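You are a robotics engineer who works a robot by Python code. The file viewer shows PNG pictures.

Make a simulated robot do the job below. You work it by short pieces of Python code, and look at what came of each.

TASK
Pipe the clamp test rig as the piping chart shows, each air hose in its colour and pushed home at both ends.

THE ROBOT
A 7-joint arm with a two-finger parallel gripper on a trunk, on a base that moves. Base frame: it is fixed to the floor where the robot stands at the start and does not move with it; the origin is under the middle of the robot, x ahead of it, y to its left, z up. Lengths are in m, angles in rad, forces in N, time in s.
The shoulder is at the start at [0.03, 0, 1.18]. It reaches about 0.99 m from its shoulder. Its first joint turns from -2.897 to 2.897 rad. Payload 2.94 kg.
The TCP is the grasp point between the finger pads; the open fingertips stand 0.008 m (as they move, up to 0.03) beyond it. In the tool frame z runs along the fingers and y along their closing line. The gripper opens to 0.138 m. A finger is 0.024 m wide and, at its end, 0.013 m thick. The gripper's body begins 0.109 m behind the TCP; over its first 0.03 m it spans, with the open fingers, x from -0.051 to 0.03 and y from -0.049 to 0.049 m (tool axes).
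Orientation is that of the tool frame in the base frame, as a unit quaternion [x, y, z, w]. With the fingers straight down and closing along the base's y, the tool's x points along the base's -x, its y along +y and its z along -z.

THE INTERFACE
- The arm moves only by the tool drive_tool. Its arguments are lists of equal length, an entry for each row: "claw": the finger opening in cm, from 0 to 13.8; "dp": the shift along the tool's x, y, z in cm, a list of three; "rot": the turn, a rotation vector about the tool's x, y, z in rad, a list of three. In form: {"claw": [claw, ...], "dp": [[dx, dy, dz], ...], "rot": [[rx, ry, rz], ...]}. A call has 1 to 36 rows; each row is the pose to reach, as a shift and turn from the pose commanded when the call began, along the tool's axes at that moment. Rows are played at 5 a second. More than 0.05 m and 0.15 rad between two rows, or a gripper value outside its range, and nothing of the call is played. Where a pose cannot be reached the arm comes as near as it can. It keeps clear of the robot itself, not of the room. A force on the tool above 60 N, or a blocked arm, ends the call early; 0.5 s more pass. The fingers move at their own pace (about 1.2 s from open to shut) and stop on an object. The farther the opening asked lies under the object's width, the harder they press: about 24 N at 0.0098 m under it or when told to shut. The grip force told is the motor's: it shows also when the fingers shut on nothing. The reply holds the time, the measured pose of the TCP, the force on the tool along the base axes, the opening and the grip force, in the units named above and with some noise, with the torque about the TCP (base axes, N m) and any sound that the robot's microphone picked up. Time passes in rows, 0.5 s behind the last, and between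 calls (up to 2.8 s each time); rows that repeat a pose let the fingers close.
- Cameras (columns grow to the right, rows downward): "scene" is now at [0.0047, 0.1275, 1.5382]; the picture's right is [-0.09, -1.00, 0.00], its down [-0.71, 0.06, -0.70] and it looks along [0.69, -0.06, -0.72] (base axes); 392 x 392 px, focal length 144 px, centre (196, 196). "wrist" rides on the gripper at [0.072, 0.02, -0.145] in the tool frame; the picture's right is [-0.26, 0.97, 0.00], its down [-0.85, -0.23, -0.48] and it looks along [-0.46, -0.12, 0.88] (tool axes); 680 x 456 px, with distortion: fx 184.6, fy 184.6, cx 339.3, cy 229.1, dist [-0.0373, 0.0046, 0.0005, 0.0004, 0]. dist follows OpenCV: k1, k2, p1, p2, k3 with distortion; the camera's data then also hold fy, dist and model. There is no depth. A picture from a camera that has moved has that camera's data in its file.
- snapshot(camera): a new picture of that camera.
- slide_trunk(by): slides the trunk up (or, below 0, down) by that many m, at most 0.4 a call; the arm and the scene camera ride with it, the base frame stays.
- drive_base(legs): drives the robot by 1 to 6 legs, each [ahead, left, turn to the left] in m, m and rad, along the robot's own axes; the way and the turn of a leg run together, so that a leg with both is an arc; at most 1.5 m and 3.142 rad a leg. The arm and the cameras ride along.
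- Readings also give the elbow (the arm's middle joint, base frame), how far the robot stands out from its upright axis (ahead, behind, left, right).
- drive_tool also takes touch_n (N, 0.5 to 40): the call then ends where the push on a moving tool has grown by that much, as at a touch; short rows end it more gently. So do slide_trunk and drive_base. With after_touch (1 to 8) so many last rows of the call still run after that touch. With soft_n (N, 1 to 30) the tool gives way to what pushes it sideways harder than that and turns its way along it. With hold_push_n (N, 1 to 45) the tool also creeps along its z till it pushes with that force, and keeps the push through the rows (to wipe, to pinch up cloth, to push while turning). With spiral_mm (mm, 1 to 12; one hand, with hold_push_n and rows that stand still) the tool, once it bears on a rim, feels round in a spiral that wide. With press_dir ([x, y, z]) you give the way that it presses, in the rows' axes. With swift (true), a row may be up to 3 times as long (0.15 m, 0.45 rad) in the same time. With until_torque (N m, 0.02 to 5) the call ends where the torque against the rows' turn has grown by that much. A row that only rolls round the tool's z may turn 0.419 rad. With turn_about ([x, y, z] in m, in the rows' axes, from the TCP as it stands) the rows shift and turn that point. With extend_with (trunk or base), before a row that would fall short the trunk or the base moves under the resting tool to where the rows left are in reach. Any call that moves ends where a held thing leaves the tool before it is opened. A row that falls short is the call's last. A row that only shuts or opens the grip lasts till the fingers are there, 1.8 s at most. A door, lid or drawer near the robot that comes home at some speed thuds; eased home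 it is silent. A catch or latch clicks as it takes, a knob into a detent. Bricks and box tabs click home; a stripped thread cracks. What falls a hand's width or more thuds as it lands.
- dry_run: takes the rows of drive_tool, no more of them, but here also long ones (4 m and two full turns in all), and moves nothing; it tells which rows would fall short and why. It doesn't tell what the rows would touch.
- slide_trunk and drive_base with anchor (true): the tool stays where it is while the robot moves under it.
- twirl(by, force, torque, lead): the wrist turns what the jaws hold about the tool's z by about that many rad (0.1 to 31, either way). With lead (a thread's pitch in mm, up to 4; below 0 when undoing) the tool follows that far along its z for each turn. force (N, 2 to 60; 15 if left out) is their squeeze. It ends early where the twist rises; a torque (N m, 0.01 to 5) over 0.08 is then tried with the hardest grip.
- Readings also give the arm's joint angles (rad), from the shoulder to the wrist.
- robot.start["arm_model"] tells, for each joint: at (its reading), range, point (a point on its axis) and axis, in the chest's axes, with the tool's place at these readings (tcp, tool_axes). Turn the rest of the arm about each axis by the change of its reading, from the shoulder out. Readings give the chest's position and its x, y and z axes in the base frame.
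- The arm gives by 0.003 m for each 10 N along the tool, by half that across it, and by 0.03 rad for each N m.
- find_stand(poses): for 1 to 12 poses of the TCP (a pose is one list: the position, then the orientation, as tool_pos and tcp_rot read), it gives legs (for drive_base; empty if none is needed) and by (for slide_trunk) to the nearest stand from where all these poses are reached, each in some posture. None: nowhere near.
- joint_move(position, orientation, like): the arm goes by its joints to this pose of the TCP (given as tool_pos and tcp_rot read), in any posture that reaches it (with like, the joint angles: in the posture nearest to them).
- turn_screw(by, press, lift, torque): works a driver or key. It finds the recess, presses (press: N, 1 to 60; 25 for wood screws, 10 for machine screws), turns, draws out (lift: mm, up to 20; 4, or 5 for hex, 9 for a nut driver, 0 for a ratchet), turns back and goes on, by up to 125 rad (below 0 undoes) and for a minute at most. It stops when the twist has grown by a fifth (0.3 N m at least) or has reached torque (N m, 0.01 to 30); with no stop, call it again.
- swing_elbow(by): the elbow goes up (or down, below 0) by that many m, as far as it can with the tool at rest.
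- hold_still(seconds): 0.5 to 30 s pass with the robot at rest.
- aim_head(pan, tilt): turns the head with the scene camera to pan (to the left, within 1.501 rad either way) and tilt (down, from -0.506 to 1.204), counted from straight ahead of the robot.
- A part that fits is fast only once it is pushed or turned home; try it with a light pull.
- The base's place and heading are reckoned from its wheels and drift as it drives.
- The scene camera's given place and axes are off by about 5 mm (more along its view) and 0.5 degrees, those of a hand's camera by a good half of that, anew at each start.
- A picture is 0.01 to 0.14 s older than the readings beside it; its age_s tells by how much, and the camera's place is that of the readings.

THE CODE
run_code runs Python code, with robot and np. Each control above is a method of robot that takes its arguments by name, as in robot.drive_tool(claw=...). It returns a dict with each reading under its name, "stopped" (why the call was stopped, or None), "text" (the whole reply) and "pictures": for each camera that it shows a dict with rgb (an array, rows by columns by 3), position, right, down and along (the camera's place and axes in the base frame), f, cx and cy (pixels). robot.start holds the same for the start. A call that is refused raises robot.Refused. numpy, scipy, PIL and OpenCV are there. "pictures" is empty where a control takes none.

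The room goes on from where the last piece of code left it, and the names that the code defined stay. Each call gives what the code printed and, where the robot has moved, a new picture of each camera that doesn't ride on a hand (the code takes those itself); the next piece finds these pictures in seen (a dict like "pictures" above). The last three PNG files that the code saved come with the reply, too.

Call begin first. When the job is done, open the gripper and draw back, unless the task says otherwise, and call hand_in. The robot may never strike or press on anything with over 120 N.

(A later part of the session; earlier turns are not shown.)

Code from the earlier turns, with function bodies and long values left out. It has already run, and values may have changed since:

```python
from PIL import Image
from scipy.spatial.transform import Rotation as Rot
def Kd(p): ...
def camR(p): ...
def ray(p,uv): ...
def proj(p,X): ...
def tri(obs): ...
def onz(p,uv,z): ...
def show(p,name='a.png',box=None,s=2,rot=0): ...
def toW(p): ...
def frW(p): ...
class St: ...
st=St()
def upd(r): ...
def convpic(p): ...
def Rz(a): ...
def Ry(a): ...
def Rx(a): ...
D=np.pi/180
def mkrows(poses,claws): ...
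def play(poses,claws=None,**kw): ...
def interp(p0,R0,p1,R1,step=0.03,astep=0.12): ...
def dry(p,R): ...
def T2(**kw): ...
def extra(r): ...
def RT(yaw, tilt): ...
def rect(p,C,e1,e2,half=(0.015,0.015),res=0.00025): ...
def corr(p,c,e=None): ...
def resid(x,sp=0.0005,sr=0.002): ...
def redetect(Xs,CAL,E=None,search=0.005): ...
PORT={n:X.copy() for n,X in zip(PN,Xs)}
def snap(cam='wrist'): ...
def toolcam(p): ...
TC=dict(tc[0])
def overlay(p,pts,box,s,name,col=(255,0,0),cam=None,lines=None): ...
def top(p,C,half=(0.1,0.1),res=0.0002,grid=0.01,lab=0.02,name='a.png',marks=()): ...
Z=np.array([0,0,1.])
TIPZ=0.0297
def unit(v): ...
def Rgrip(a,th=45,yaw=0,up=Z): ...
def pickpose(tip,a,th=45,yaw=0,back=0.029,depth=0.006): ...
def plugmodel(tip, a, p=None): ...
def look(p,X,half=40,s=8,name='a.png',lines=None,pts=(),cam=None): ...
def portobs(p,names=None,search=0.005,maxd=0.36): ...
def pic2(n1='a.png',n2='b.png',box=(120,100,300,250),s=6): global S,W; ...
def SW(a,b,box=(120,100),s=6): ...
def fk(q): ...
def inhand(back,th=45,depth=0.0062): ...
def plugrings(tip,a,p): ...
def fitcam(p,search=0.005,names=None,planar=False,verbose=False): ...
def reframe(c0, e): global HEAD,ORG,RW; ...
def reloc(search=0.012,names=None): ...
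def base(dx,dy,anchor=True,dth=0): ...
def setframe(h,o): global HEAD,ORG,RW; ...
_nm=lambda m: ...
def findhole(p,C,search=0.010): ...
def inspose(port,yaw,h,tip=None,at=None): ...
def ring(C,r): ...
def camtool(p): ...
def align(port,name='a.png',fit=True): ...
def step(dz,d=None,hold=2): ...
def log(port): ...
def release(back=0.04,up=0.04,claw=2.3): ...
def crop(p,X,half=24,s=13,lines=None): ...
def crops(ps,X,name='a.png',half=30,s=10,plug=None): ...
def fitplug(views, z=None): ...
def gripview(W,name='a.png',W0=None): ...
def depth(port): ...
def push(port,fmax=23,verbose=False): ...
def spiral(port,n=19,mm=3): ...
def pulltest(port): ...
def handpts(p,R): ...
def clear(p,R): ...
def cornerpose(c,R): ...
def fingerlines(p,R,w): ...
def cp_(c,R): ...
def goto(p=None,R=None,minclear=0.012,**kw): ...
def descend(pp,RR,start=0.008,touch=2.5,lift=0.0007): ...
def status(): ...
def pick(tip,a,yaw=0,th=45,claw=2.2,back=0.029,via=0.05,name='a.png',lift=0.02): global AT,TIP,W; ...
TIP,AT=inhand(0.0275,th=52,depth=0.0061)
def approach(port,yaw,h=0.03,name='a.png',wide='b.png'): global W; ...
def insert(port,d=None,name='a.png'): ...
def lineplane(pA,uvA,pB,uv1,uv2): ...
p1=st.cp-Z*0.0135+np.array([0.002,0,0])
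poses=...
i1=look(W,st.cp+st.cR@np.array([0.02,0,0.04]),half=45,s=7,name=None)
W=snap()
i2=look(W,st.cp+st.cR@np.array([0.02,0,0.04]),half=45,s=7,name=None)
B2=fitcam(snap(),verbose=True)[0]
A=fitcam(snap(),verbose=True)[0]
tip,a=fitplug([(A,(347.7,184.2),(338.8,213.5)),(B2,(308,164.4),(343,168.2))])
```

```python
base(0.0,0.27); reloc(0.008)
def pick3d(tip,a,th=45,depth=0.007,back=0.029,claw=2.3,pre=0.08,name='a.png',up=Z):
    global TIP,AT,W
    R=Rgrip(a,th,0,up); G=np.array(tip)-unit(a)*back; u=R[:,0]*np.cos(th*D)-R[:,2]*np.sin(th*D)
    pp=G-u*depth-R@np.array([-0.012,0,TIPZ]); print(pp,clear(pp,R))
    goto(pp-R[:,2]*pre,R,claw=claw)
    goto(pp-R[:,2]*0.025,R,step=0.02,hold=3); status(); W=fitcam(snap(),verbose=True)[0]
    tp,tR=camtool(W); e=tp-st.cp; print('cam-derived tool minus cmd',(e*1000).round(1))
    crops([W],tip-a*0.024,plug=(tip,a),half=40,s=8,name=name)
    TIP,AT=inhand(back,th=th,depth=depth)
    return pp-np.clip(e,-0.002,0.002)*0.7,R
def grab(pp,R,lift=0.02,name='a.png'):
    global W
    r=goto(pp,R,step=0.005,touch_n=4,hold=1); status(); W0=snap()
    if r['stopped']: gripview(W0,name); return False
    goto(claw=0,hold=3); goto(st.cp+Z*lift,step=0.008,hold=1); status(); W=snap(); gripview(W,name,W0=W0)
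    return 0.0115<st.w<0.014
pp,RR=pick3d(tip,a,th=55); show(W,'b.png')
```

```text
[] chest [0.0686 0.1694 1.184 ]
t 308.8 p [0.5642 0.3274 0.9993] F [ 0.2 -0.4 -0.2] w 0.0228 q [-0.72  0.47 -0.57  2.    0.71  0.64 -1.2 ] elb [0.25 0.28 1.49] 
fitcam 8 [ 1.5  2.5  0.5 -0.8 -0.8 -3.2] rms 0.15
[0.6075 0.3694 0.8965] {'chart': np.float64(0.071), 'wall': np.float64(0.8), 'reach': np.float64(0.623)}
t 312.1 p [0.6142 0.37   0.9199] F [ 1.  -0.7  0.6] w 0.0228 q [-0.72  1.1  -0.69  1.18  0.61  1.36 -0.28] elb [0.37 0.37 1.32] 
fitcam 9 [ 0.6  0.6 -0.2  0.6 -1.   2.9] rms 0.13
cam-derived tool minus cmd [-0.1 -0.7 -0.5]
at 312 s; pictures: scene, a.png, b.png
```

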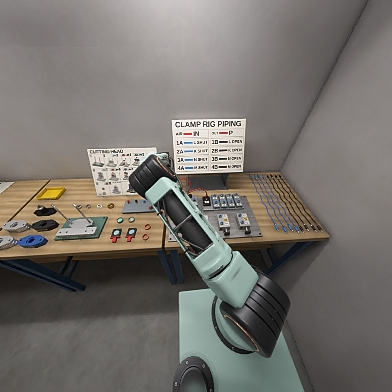

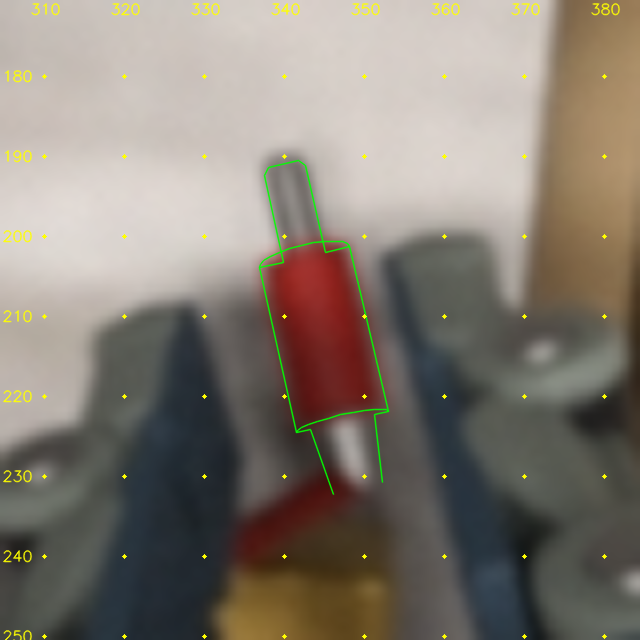

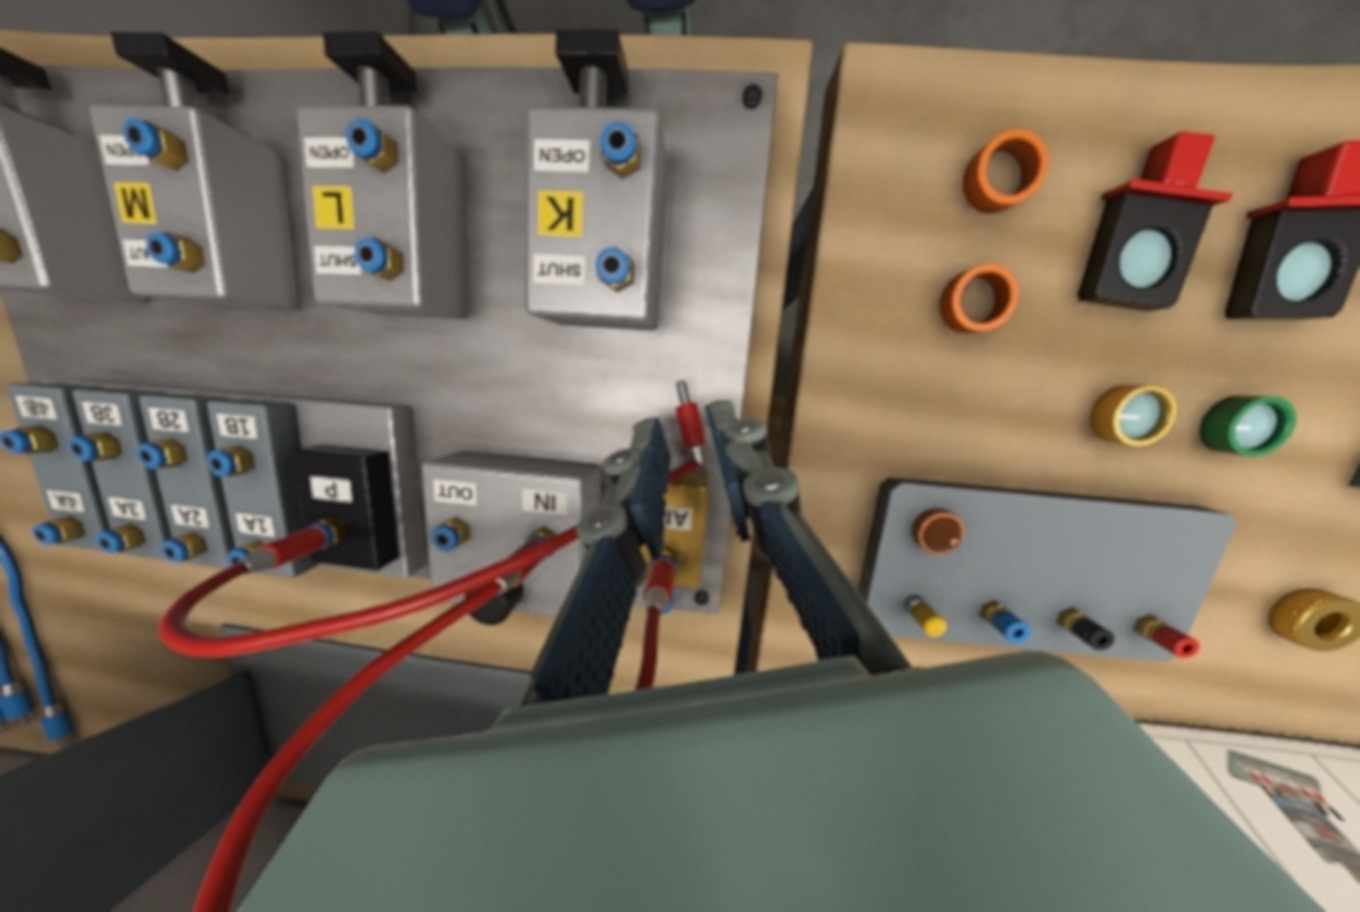

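```python
if grab(pp,RR,name='c.png'):
    goto([0.585,0.35,0.975],RT(15,-5),step=0.015); status()
    goto([0.59,0.27,1.0],RT(8,35),step=0.02); status()
    q,d=approach('OUT',5)
```

```text
t 313.6 p [0.6077 0.3696 0.8961] F [ 0.7 -0.1 -0.1] w 0.0228 q [-0.72  1.12 -0.67  1.22  0.62  1.31 -0.29] elb [0.37 0.38 1.31] 
t 316.0 p [0.6067 0.3703 0.9167] F [-0.7  0.2 -0.4] w 0.0131 q [-0.72  1.09 -0.68  1.22  0.6   1.34 -0.28] elb [0.36 0.38 1.33] 
t 317.5 p [0.5855 0.3506 0.9749] F [ 0.   0.4 -0.2] w 0.0131 q [-0.87  0.81 -0.77  1.6   0.61  1.08 -0.35] elb [0.3  0.37 1.41] 
t 319.5 p [0.5887 0.2701 1.0001] F [-0.1  0.3  0. ] w 0.0131 q [ 0.17  0.35  0.43  2.33  0.96 -0.21 -0.95] elb [0.25 0.16 1.51] 
t 321.1 p [0.6417 0.2419 0.9764] F [-0.2  0.7 -1.1] w 0.0131 q [ 0.48  0.7   0.68  2.38  0.31 -0.84 -0.57] elb [0.34 0.07 1.44] 
t 322.4 p [0.6417 0.2419 0.9502] F [ 0.2 -0.   0.3] w 0.0131 q [ 0.45  0.78  0.65  2.37  0.27 -0.9  -0.57] elb [0.35 0.07 1.42] 
fitcam 4 [-0.7  0.1  0.1 -2.6 -0.4  1.4] rms 0.21
tip-port: cam [-0.6 -0.2  4.7]  read [-0.1 -0.5  4. ]  cmd [0. 0. 5.] axis [-0.0039 -0.0045 -1.    ]
at 322 s; pictures: scene, c.png, b.png, a.png
```

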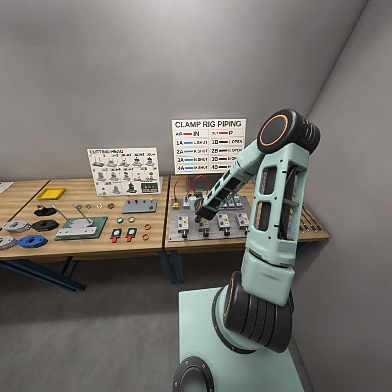

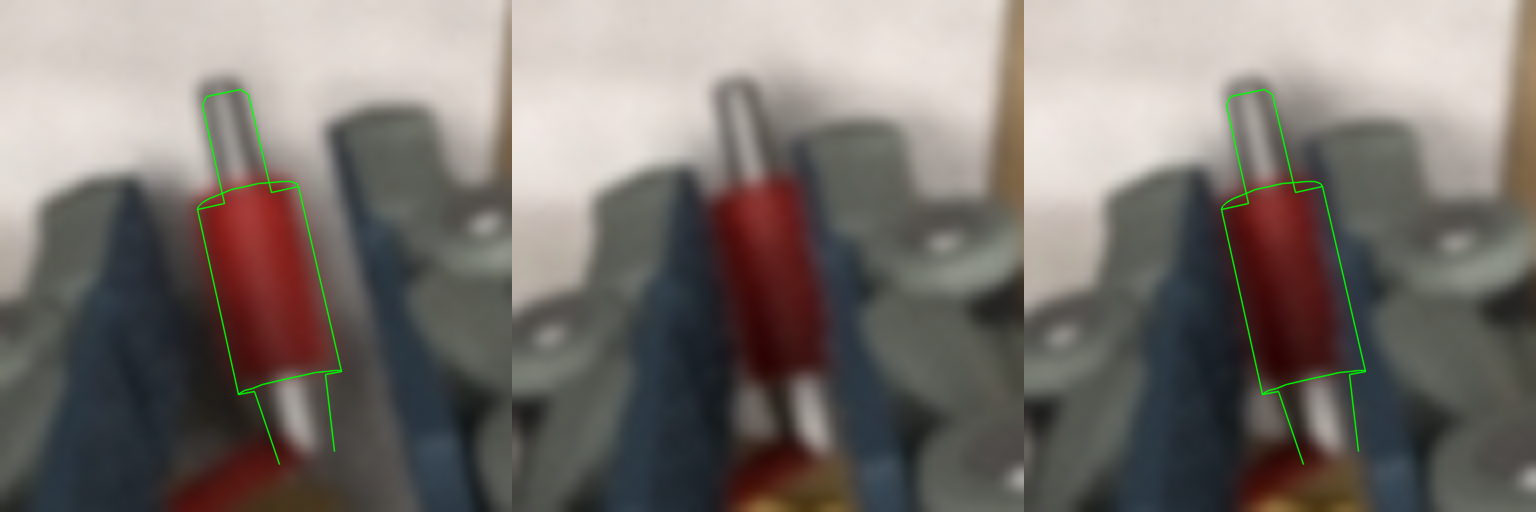

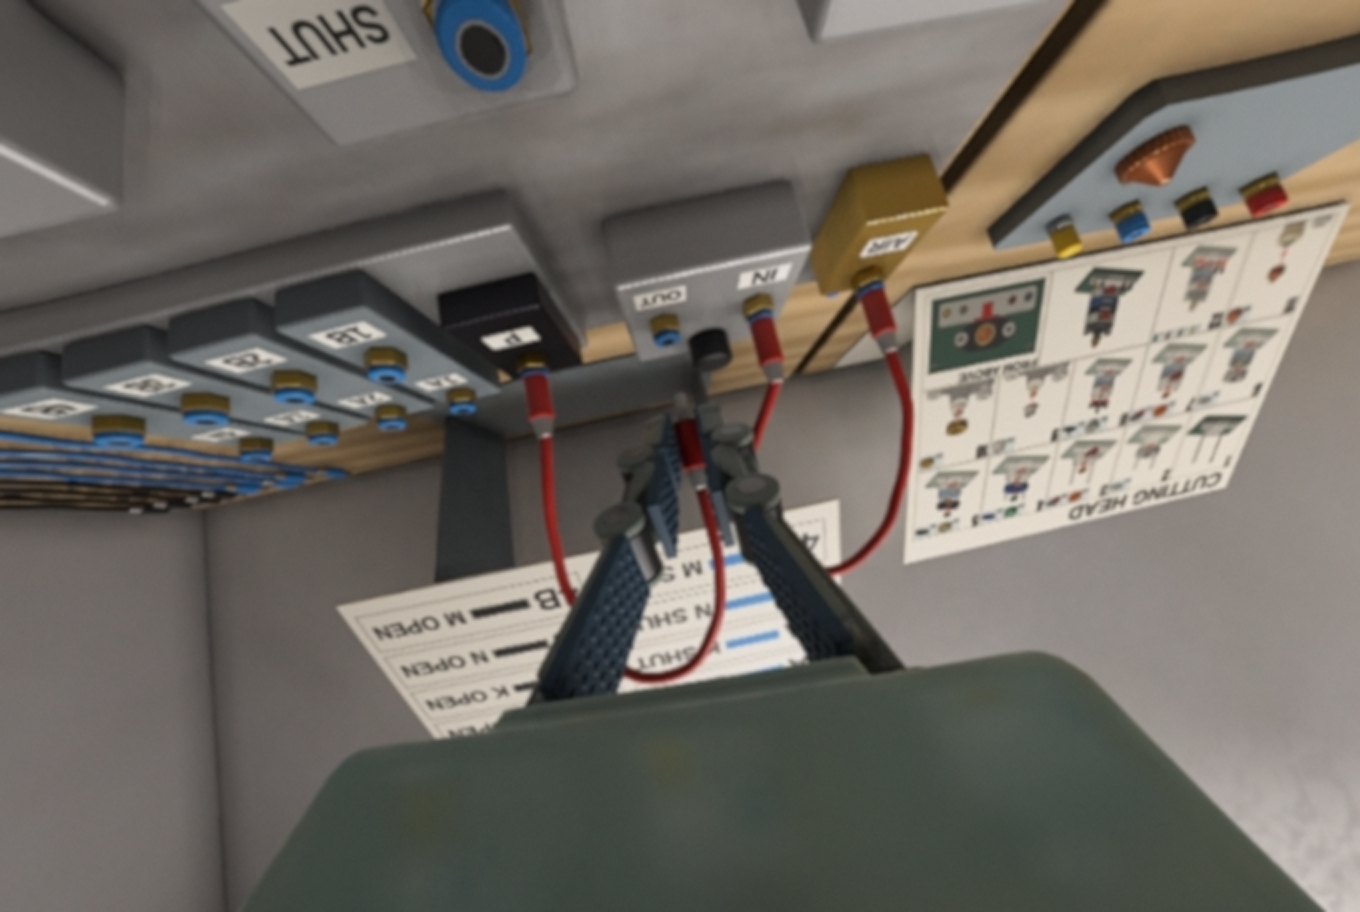

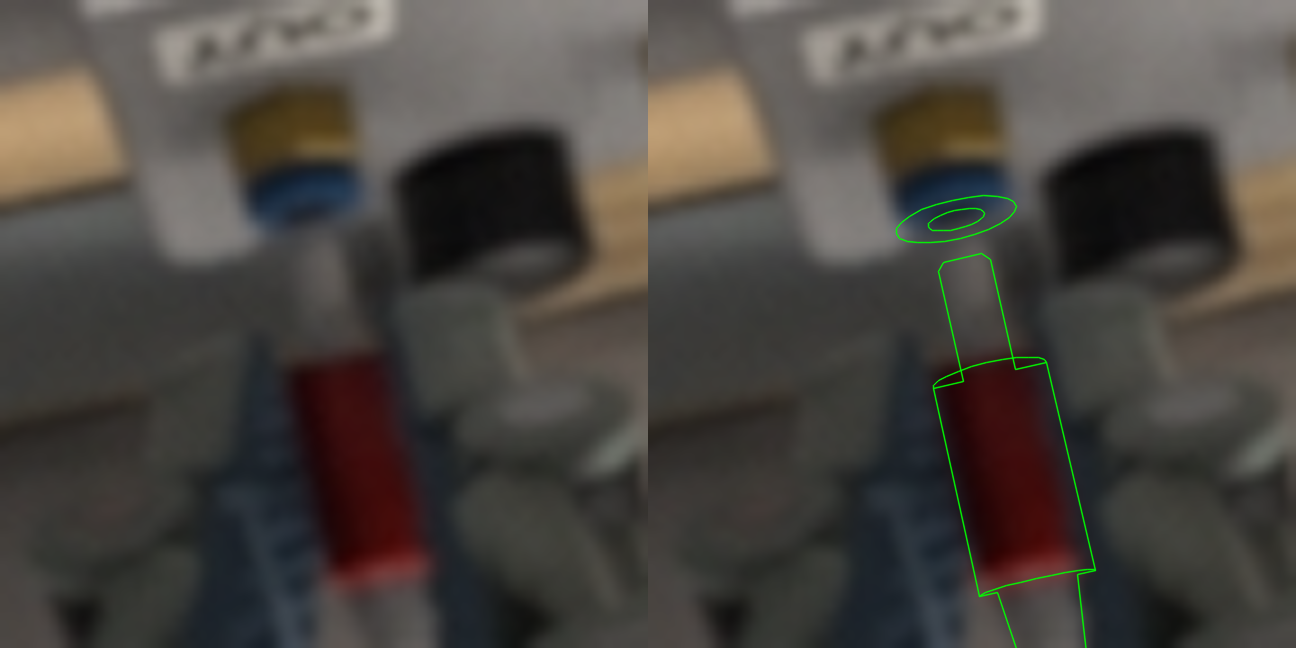

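```python
ok=insert('OUT',d)
```

```text
4:-0 2:-1 1:0 -1:1 -2:5 -4:7
 cmd [ 0.6  0.2 -4. ] read [ 0.1  0.1 -0.6] F [-0.6 -0.5  7.3] T [-0.   -0.15  0.01] w 0.0131 []
RIM?
  >> ['the tool went since the first touch: [0.0016, 0.0009, -0.0117]', 'stopped in row 3: it sank and bears again, or is held from two sides; the commanded pose is now the measured one']
 cmd [ 4.9  1.4 -9.6] read [ 4.9  1.4 -9.6] F [-2.   0.6  2.6] T [-0.02  0.01 -0.02] w 0.0127 ['the tool went since the first touch: [0.0016, 0.0009, -0.0117]', 'stopped in row 3: it sank and bears again, or is held from two sides; the commanded pose is now the measured one']
tip-port: cam [ 5.6  1.  -9.4]  read [ 4.9  1.4 -9.6]  cmd [ 4.9  1.4 -9.6] axis [ 0.0899  0.0149 -0.9958]
RESULT OUT spiral-nosnap
at 335 s; pictures: scene, a.png
```

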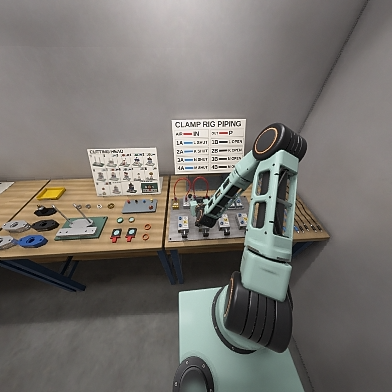

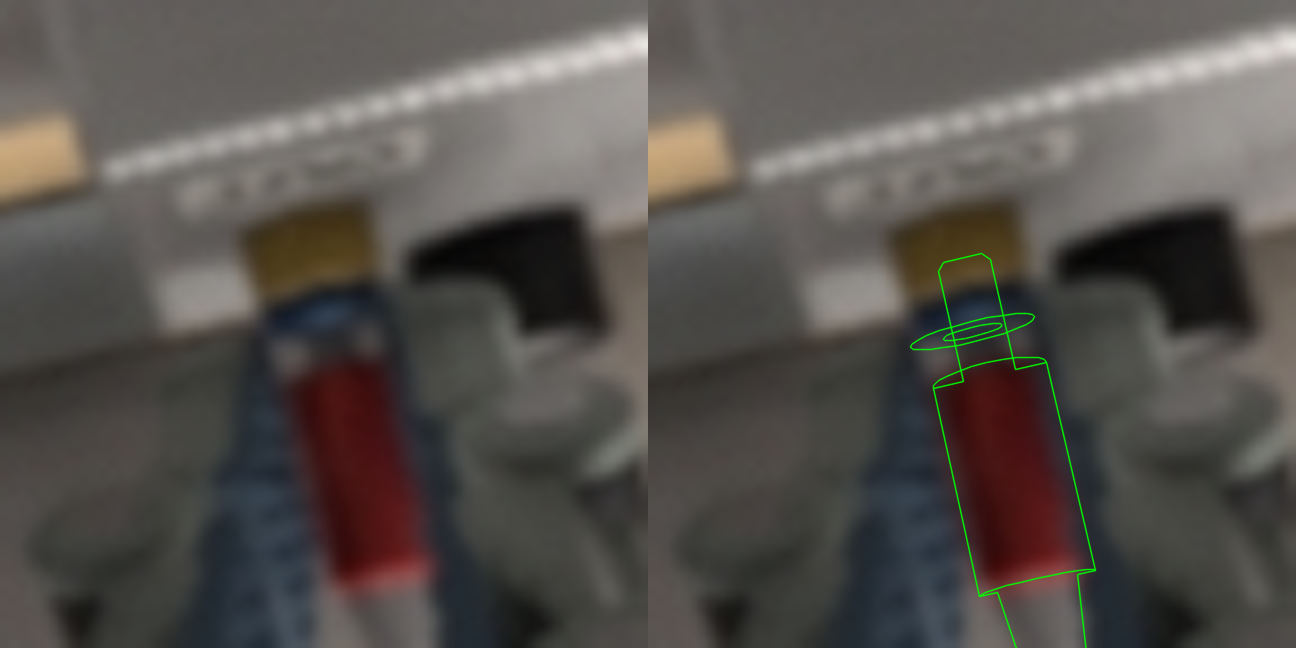

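```python
def untilt():
    g=TIP-AT*0.029; G=st.cp+st.cR@g; aw=st.cR@AT
    ax=np.cross(aw,-Z); R=Rot.from_rotvec(ax/max(np.linalg.norm(ax),1e-9)*np.arcsin(np.linalg.norm(ax))).as_matrix()@st.cR
    poses=[]
    for k in range(1,5):
        Rk=st.cR@Rot.from_rotvec(Rot.from_matrix(st.cR.T@R).as_rotvec()*k/4).as_matrix(); poses.append((G-Rk@g,Rk))
    play(poses+[poses[-1]]); step(0)
print('camera z',(st.p+st.R@TC['position']))
untilt(); log('OUT')
res=push('OUT'); align('OUT');
```

```text
camera z [0.4842 0.2424 0.9384]
 cmd [ 2.3  0.9 -9.8] read [  4.6   0.9 -10.7] F [0.7 0.3 2.7] T [ 0.09 -0.16 -0.01] w 0.0127 []
-11:5 -13:9 -14:13 -16:16 -17:19 -19:21 -20:24
 cmd [  2.3   0.9 -20.3] read [ 5.3  1.7 -9.9] F [-4.5 -0.7 23.6] T [ 0.11 -0.38 -0.03] w 0.0127 []
NO SNAP
tip-port: cam [ 4.2  0.  -8.7]  read [ 5.3  1.7 -9.9]  cmd [  2.3   0.9 -20.3] axis [ 0.0276 -0.0003 -0.9996]
at 342 s; pictures: scene, a.png
```

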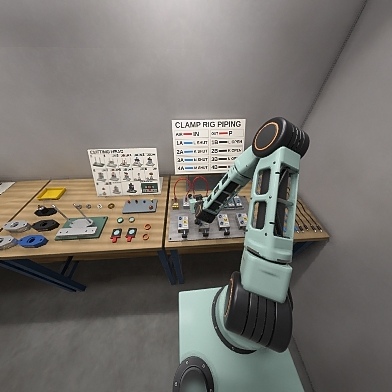

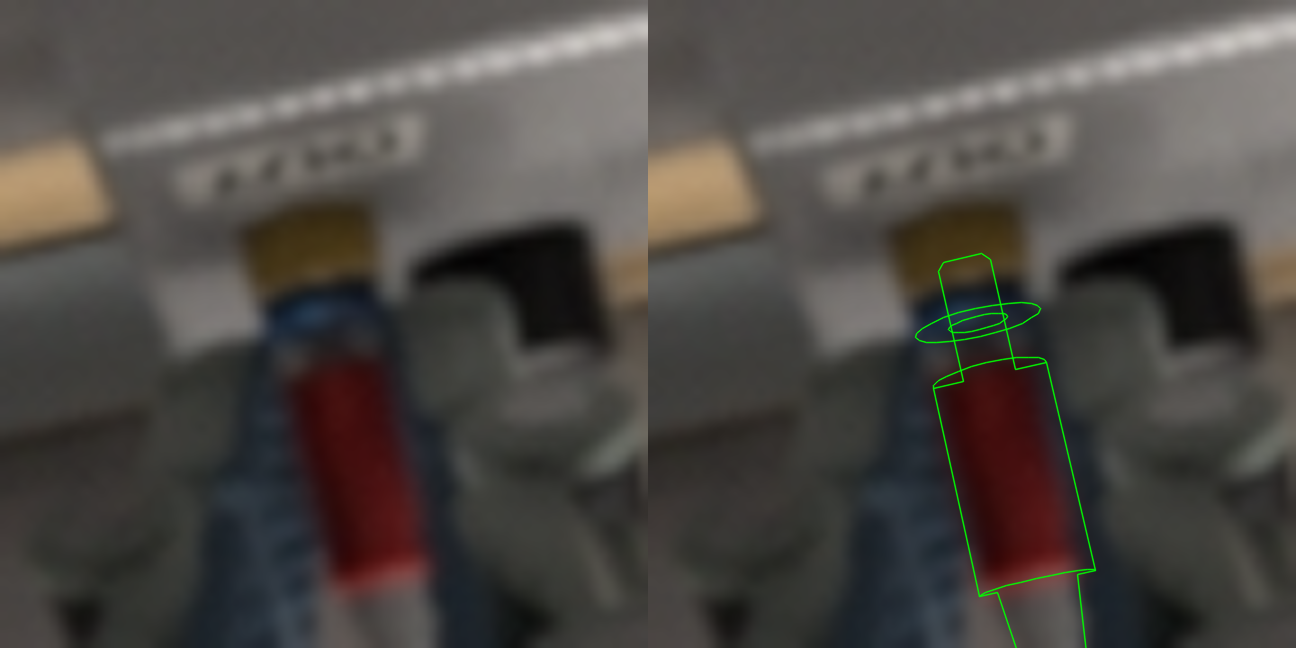

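```python
step(0.0095); log('OUT')
goto(claw=1.9,hold=2)
TIP,AT=inhand(0.031,th=55,depth=0.006)
p_,R_=inspose('OUT',5,-0.0095); print((p_-st.cp)*1000)
goto(p_,R_,step=0.003,hold=2); status(); align('OUT','b.png')
goto(claw=0,hold=3); status(); step(0); log('OUT'); align('OUT');
```

```text
cmd [  2.3   0.9 -10.8] read [  5.    1.6 -10.1] F [0.2 0.4 5.4] T [ 0.03 -0.16 -0.02] w 0.0127 []
[-3.3279 -0.6767  3.262 ]
t 345.1 p [0.6425 0.2417 0.9361] F [-0.5 -0.  -0.6] w 0.0187 q [ 0.42  0.82  0.61  2.35  0.24 -0.93 -0.54] elb [0.37 0.08 1.41] 
fitcam 3 [-1.1  1.   1.  -2.3  2.5  0.4] rms 0.2
tip-port: cam [  1.6  -0.2 -10.9]  read [  1.9  -0.6 -12. ]  cmd [ 0.   0.  -9.5] axis [-0.0007 -0.0018 -1.    ]
t 346.5 p [0.6426 0.242  0.9362] F [0.3 0.5 0.1] w 0.0128 q [ 0.42  0.82  0.61  2.35  0.24 -0.93 -0.54] elb [0.37 0.08 1.41] 
 cmd [ 0.   0.  -9.5] read [  2.   -0.4 -11.8] F [-0.2  0.9  0.6] T [ 0.02 -0.    0.02] w 0.0128 []
fitcam 3 [-0.9  1.   0.7 -1.6  0.5 -0.4] rms 0.05
tip-port: cam [  1.9  -0.1 -10.7]  read [  2.   -0.4 -11.8]  cmd [ 0.   0.  -9.5] axis [ 0.002  -0.0008 -1.    ]
at 347 s; pictures: scene, b.png, a.png
```

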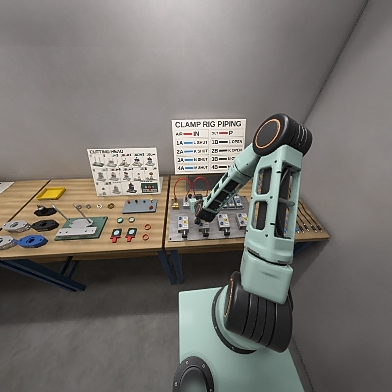

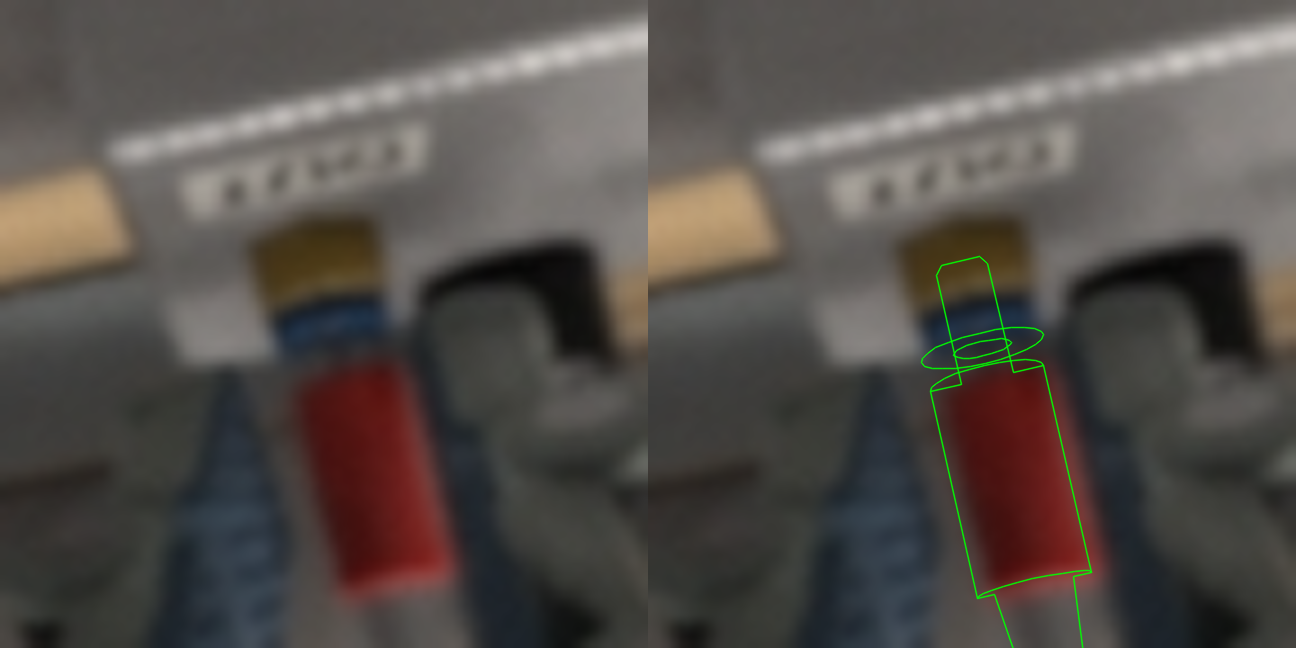

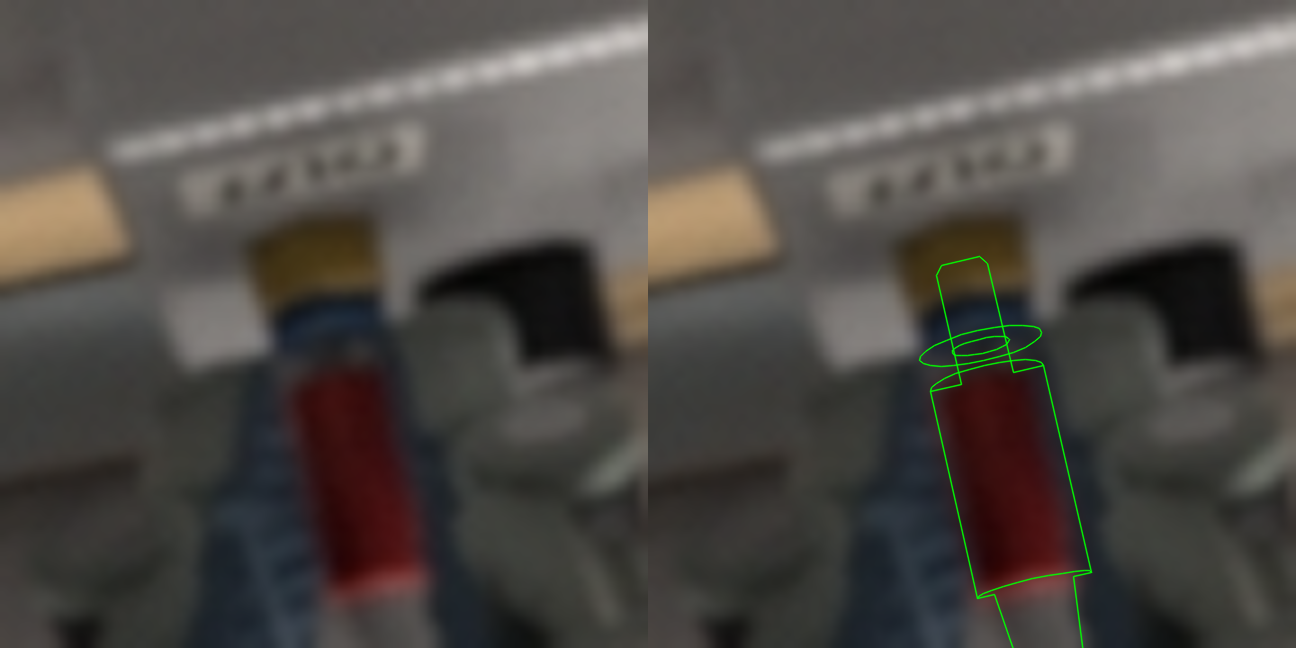

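```python
res=push('OUT'); align('OUT');
```

```text
-11:2 -12:7 -14:8 -15:10 -17:14 -18:15 -20:14 -21:18 -23:20 -24:22 -26:26
 cmd [  0.   0. -26.] read [  3.    0.5 -13.3] F [-5.4  0.3 25.7] T [ 0.17 -0.42  0.12] w 0.0128 []
NO SNAP
tip-port: cam [  3.7   0.4 -15.3]  read [  3.    0.5 -13.3]  cmd [  0.   0. -26.] axis [ 0.0303  0.0022 -0.9995]
at 355 s; pictures: scene, a.png
```

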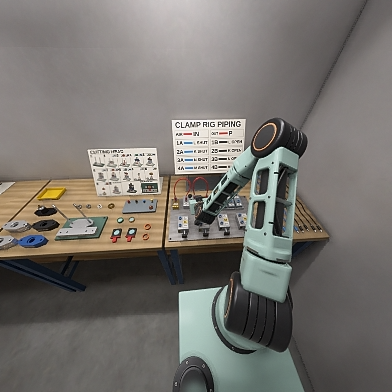

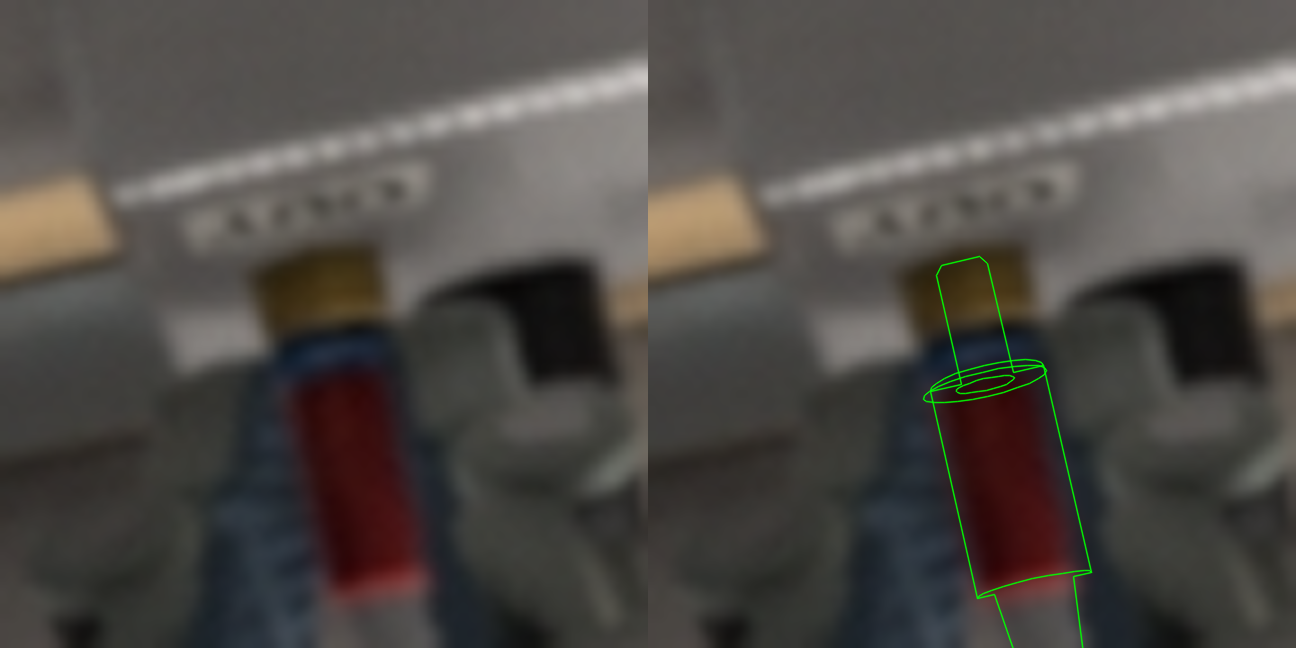

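```python
step(0.002); log('OUT')
for i in range(3):
    step(0,d=[0.001,0,0]); log('OUT')
    if st.mf[0]>-0.5: break
step(-0.002); log('OUT')
align('OUT');
```

```text
cmd [  0.   0. -24.] read [  2.9   0.4 -13.4] F [-4.2  1.3 21.9] T [ 0.17 -0.38  0.13] w 0.0128 []
 cmd [  1.   0. -24.] read [  2.9   0.4 -13.4] F [-6.9  0.2 22.1] T [ 0.14 -0.35  0.1 ] w 0.0128 ['heard: snap']
 cmd [  2.   0. -24.] read [  2.9   0.5 -13.4] F [-7.6  0.8 22.9] T [ 0.2  -0.27  0.09] w 0.0128 []
 cmd [  3.   0. -24.] read [  2.9   0.4 -13.5] F [-9.8 -0.5 23.2] T [ 0.12 -0.22  0.07] w 0.0128 []
 cmd [  3.   0. -26.] read [  3.    0.5 -13.4] F [-11.2  -0.8  26.4] T [ 0.13 -0.28  0.09] w 0.0128 []
fitcam 3 [-1.6  0.9 -0.9  1.8 -1.9  1.3] rms 0.13
tip-port: cam [  2.2   0.  -13.6]  read [  3.    0.5 -13.4]  cmd [  3.   0. -26.] axis [ 0.0269  0.0017 -0.9996]
at 358 s; pictures: scene, a.png
```

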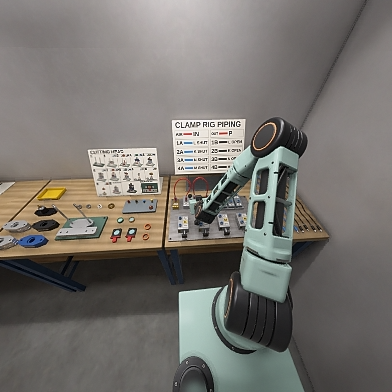

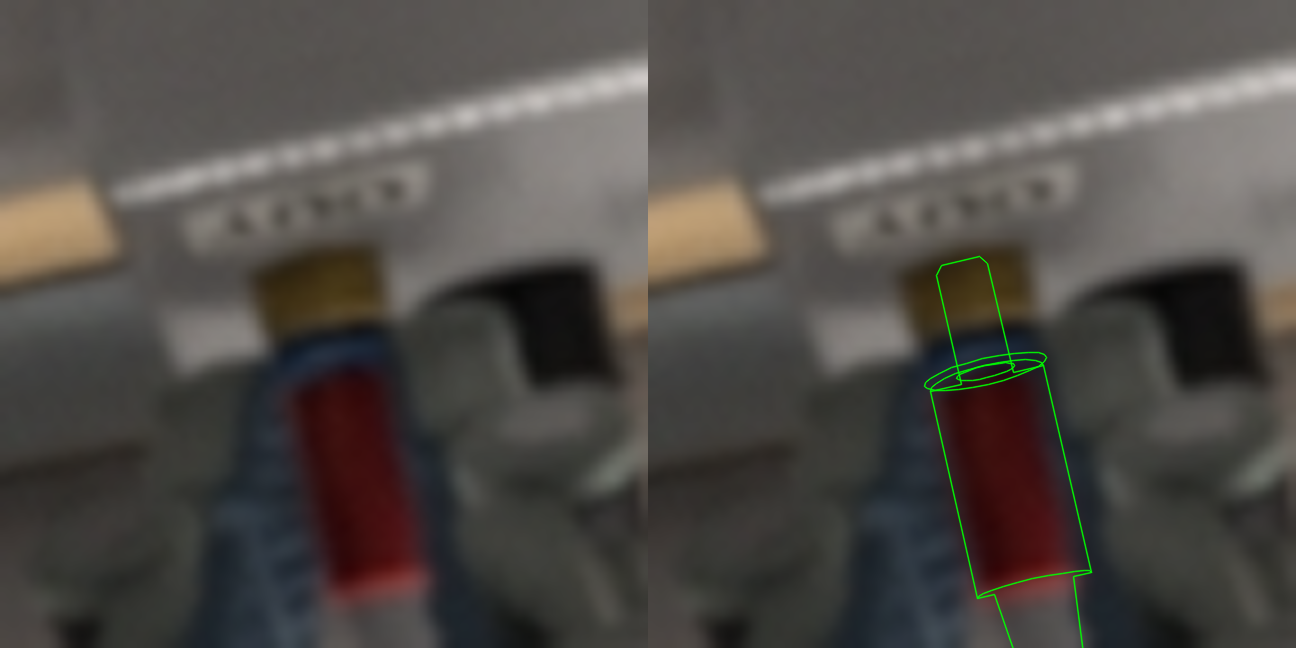

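```python
step(0,d=[-0.003,0,0.006]); log('OUT'); step(0.005); log('OUT')
if pulltest('OUT'):
    step(-0.001); release(0.07,0.06)
    goto([0.56,0.2,1.03],RT(0,20),hold=3); status(); A=fitcam(snap(),verbose=True)[0]; show(A,'b.png')
    def seat(p,names,name='a.png',half=22,s=8):
        ims=[look(p,PORT[n]+Z*0.012,half=half,s=s,name=None,lines=plugrings(PORT[n]-Z*0.014,-Z,p)) for n in names]
        ims2=[look(p,PORT[n]+Z*0.012,half=half,s=s,name=None) for n in names]
        Image.fromarray(np.vstack([np.hstack(ims2),np.hstack(ims)])).save(name)
    seat(A,['P','OUT','IN','AIR'])
```

```text
cmd [  0.   0. -20.] read [  2.7   0.3 -13.4] F [-2.7  1.  14.1] T [ 0.14 -0.27  0.09] w 0.0128 []
 cmd [  0.   0. -15.] read [  2.6   0.4 -13.5] F [-0.8  2.3  4.1] T [ 0.05 -0.11  0.06] w 0.0128 []
 cmd [ 0.   0.  -6.5] read [  0.5  -0.2 -14. ] F [ 2.3  2.4 -5.2] T [0.07 0.15 0.04] w 0.0128 []
 cmd [ 0.   0.  -8.5] read [  0.5  -0.1 -13.9] F [-0.5  1.1 -4. ] T [-0.03  0.29  0.02] w 0.0128 []
HELD
  off by 0.0044 0.02 None
  >> ['out of reach, approached as far as the arm can: row 4 (row 4: joint 4 at its end (1 is at the shoulder); short by 0.02 m and 0.0 rad)']
  off by 0.0177 0.018 None
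t 369.3 p [0.5836 0.2364 0.9866] F [0.3 0.1 0.3] w 0.0227 q [ 0.46  0.59  0.67  2.56  0.29 -0.92 -0.46] elb [0.31 0.09 1.47] 
t 372.1 p [0.5609 0.2001 1.0297] F [-0.2 -0.3 -0.3] w 0.0227 q [-0.55  0.25 -0.53  2.2   0.28  0.39 -0.18] elb [0.21 0.22 1.52] 
fitcam 11 [-0.9  0.6 -0.2  0.7 -0.1  2.2] rms 0.14
at 372 s; pictures: scene, b.png, a.png
```

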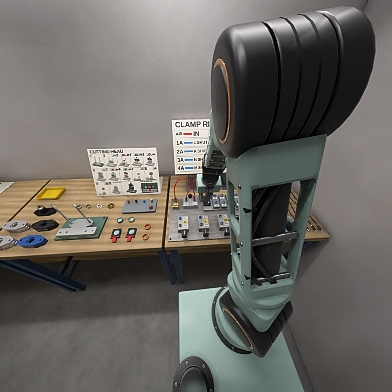

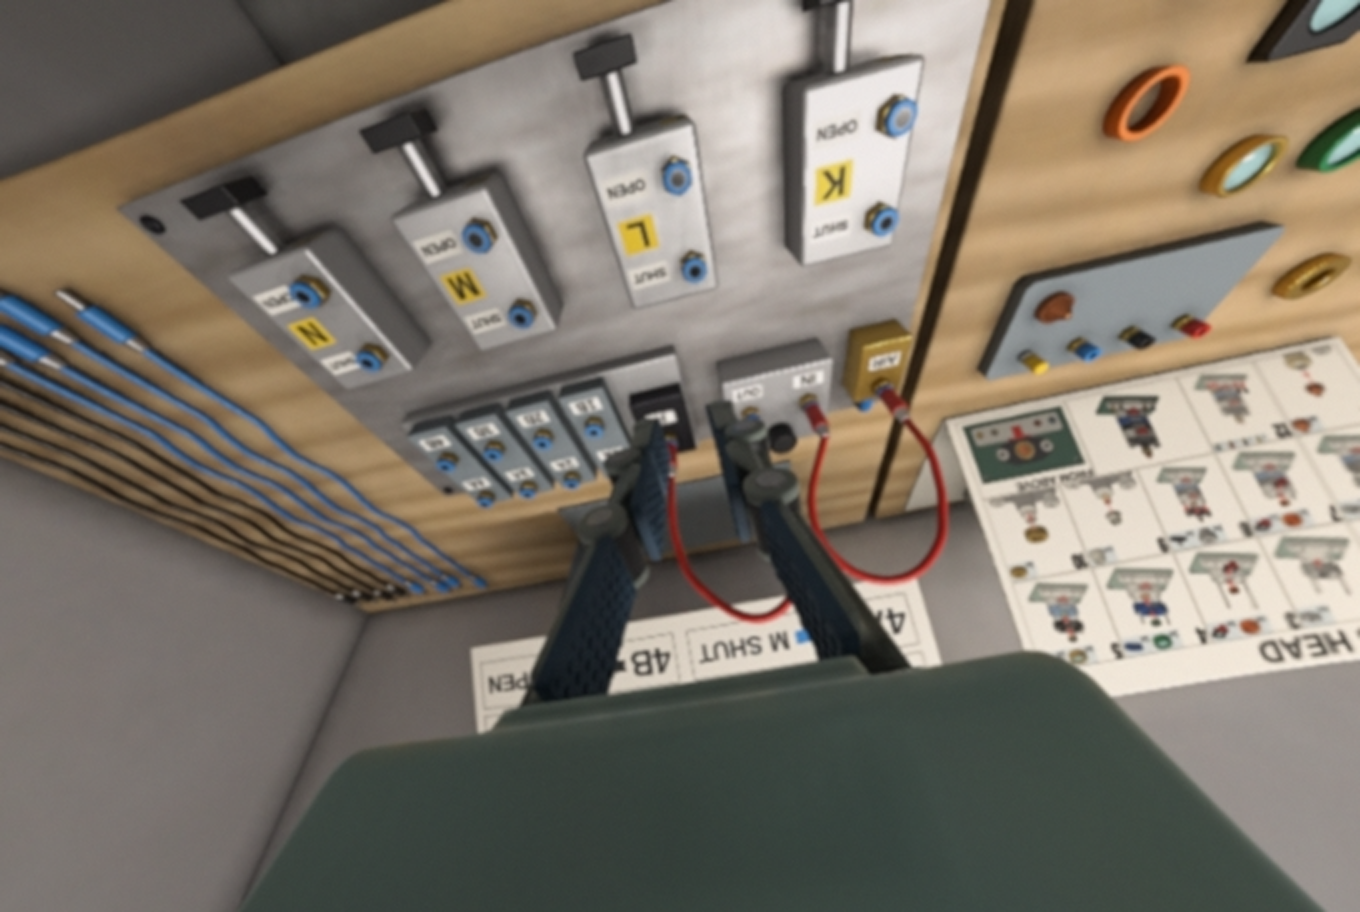

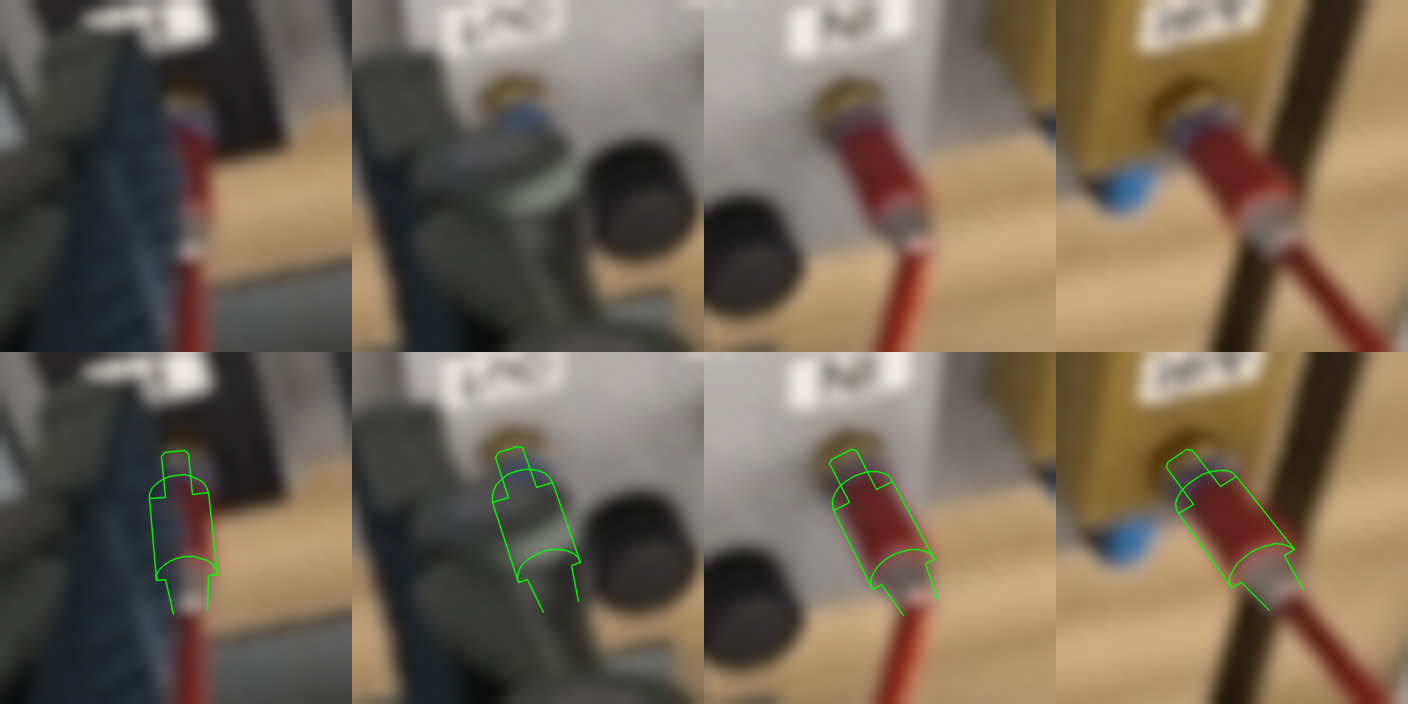

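```python
goto([0.58,0.05,1.03],RT(0,5),hold=1)
base(0.0,-0.29); reloc(0.008)
goto([0.60,0.0,1.02],RT(0,5),hold=3); reloc(0.005)
print(clear([0.84,-0.27,0.95],RT(0,35)),dry([0.84,-0.27,0.95],RT(0,35)))
goto([0.70,-0.22,1.0],RT(0,20))
goto([0.86,-0.26,0.96],RT(0,30),hold=3); status(); A=snap(); show(A,'a.png')
top(A,[0.90,-0.33,0.856],half=(0.16,0.08),res=0.00025,name='b.png');
```

```text
[] chest [ 0.0693 -0.1175  1.184 ]
t 380.1 p [0.5813 0.0518 1.0298] F [-0.7 -0.2 -0.3] w 0.0227 q [-0.7   0.5  -0.45  1.78  0.26  0.84  0.14] elb [0.26 0.   1.48] 
fitcam 6 [ 1.9 -0.5 -0.4  0.6 -0.   0.1] rms 0.24
fitcam 9 [-1.1 -1.3  1.1 -0.5  0.3 -1.6] rms 0.21
{'chart': np.float64(0.148), 'wall': np.float64(0.143), 'reach': np.float64(0.603)} every row is in reach
t 385.3 p [ 0.8596 -0.2573  0.9593] F [-0.6  0.2  0.2] w 0.0227 q [ 0.11  1.02 -0.22  1.11  0.52  0.56 -0.57] elb [ 0.42 -0.16  1.35]
at 385 s; pictures: scene, a.png, b.png
```

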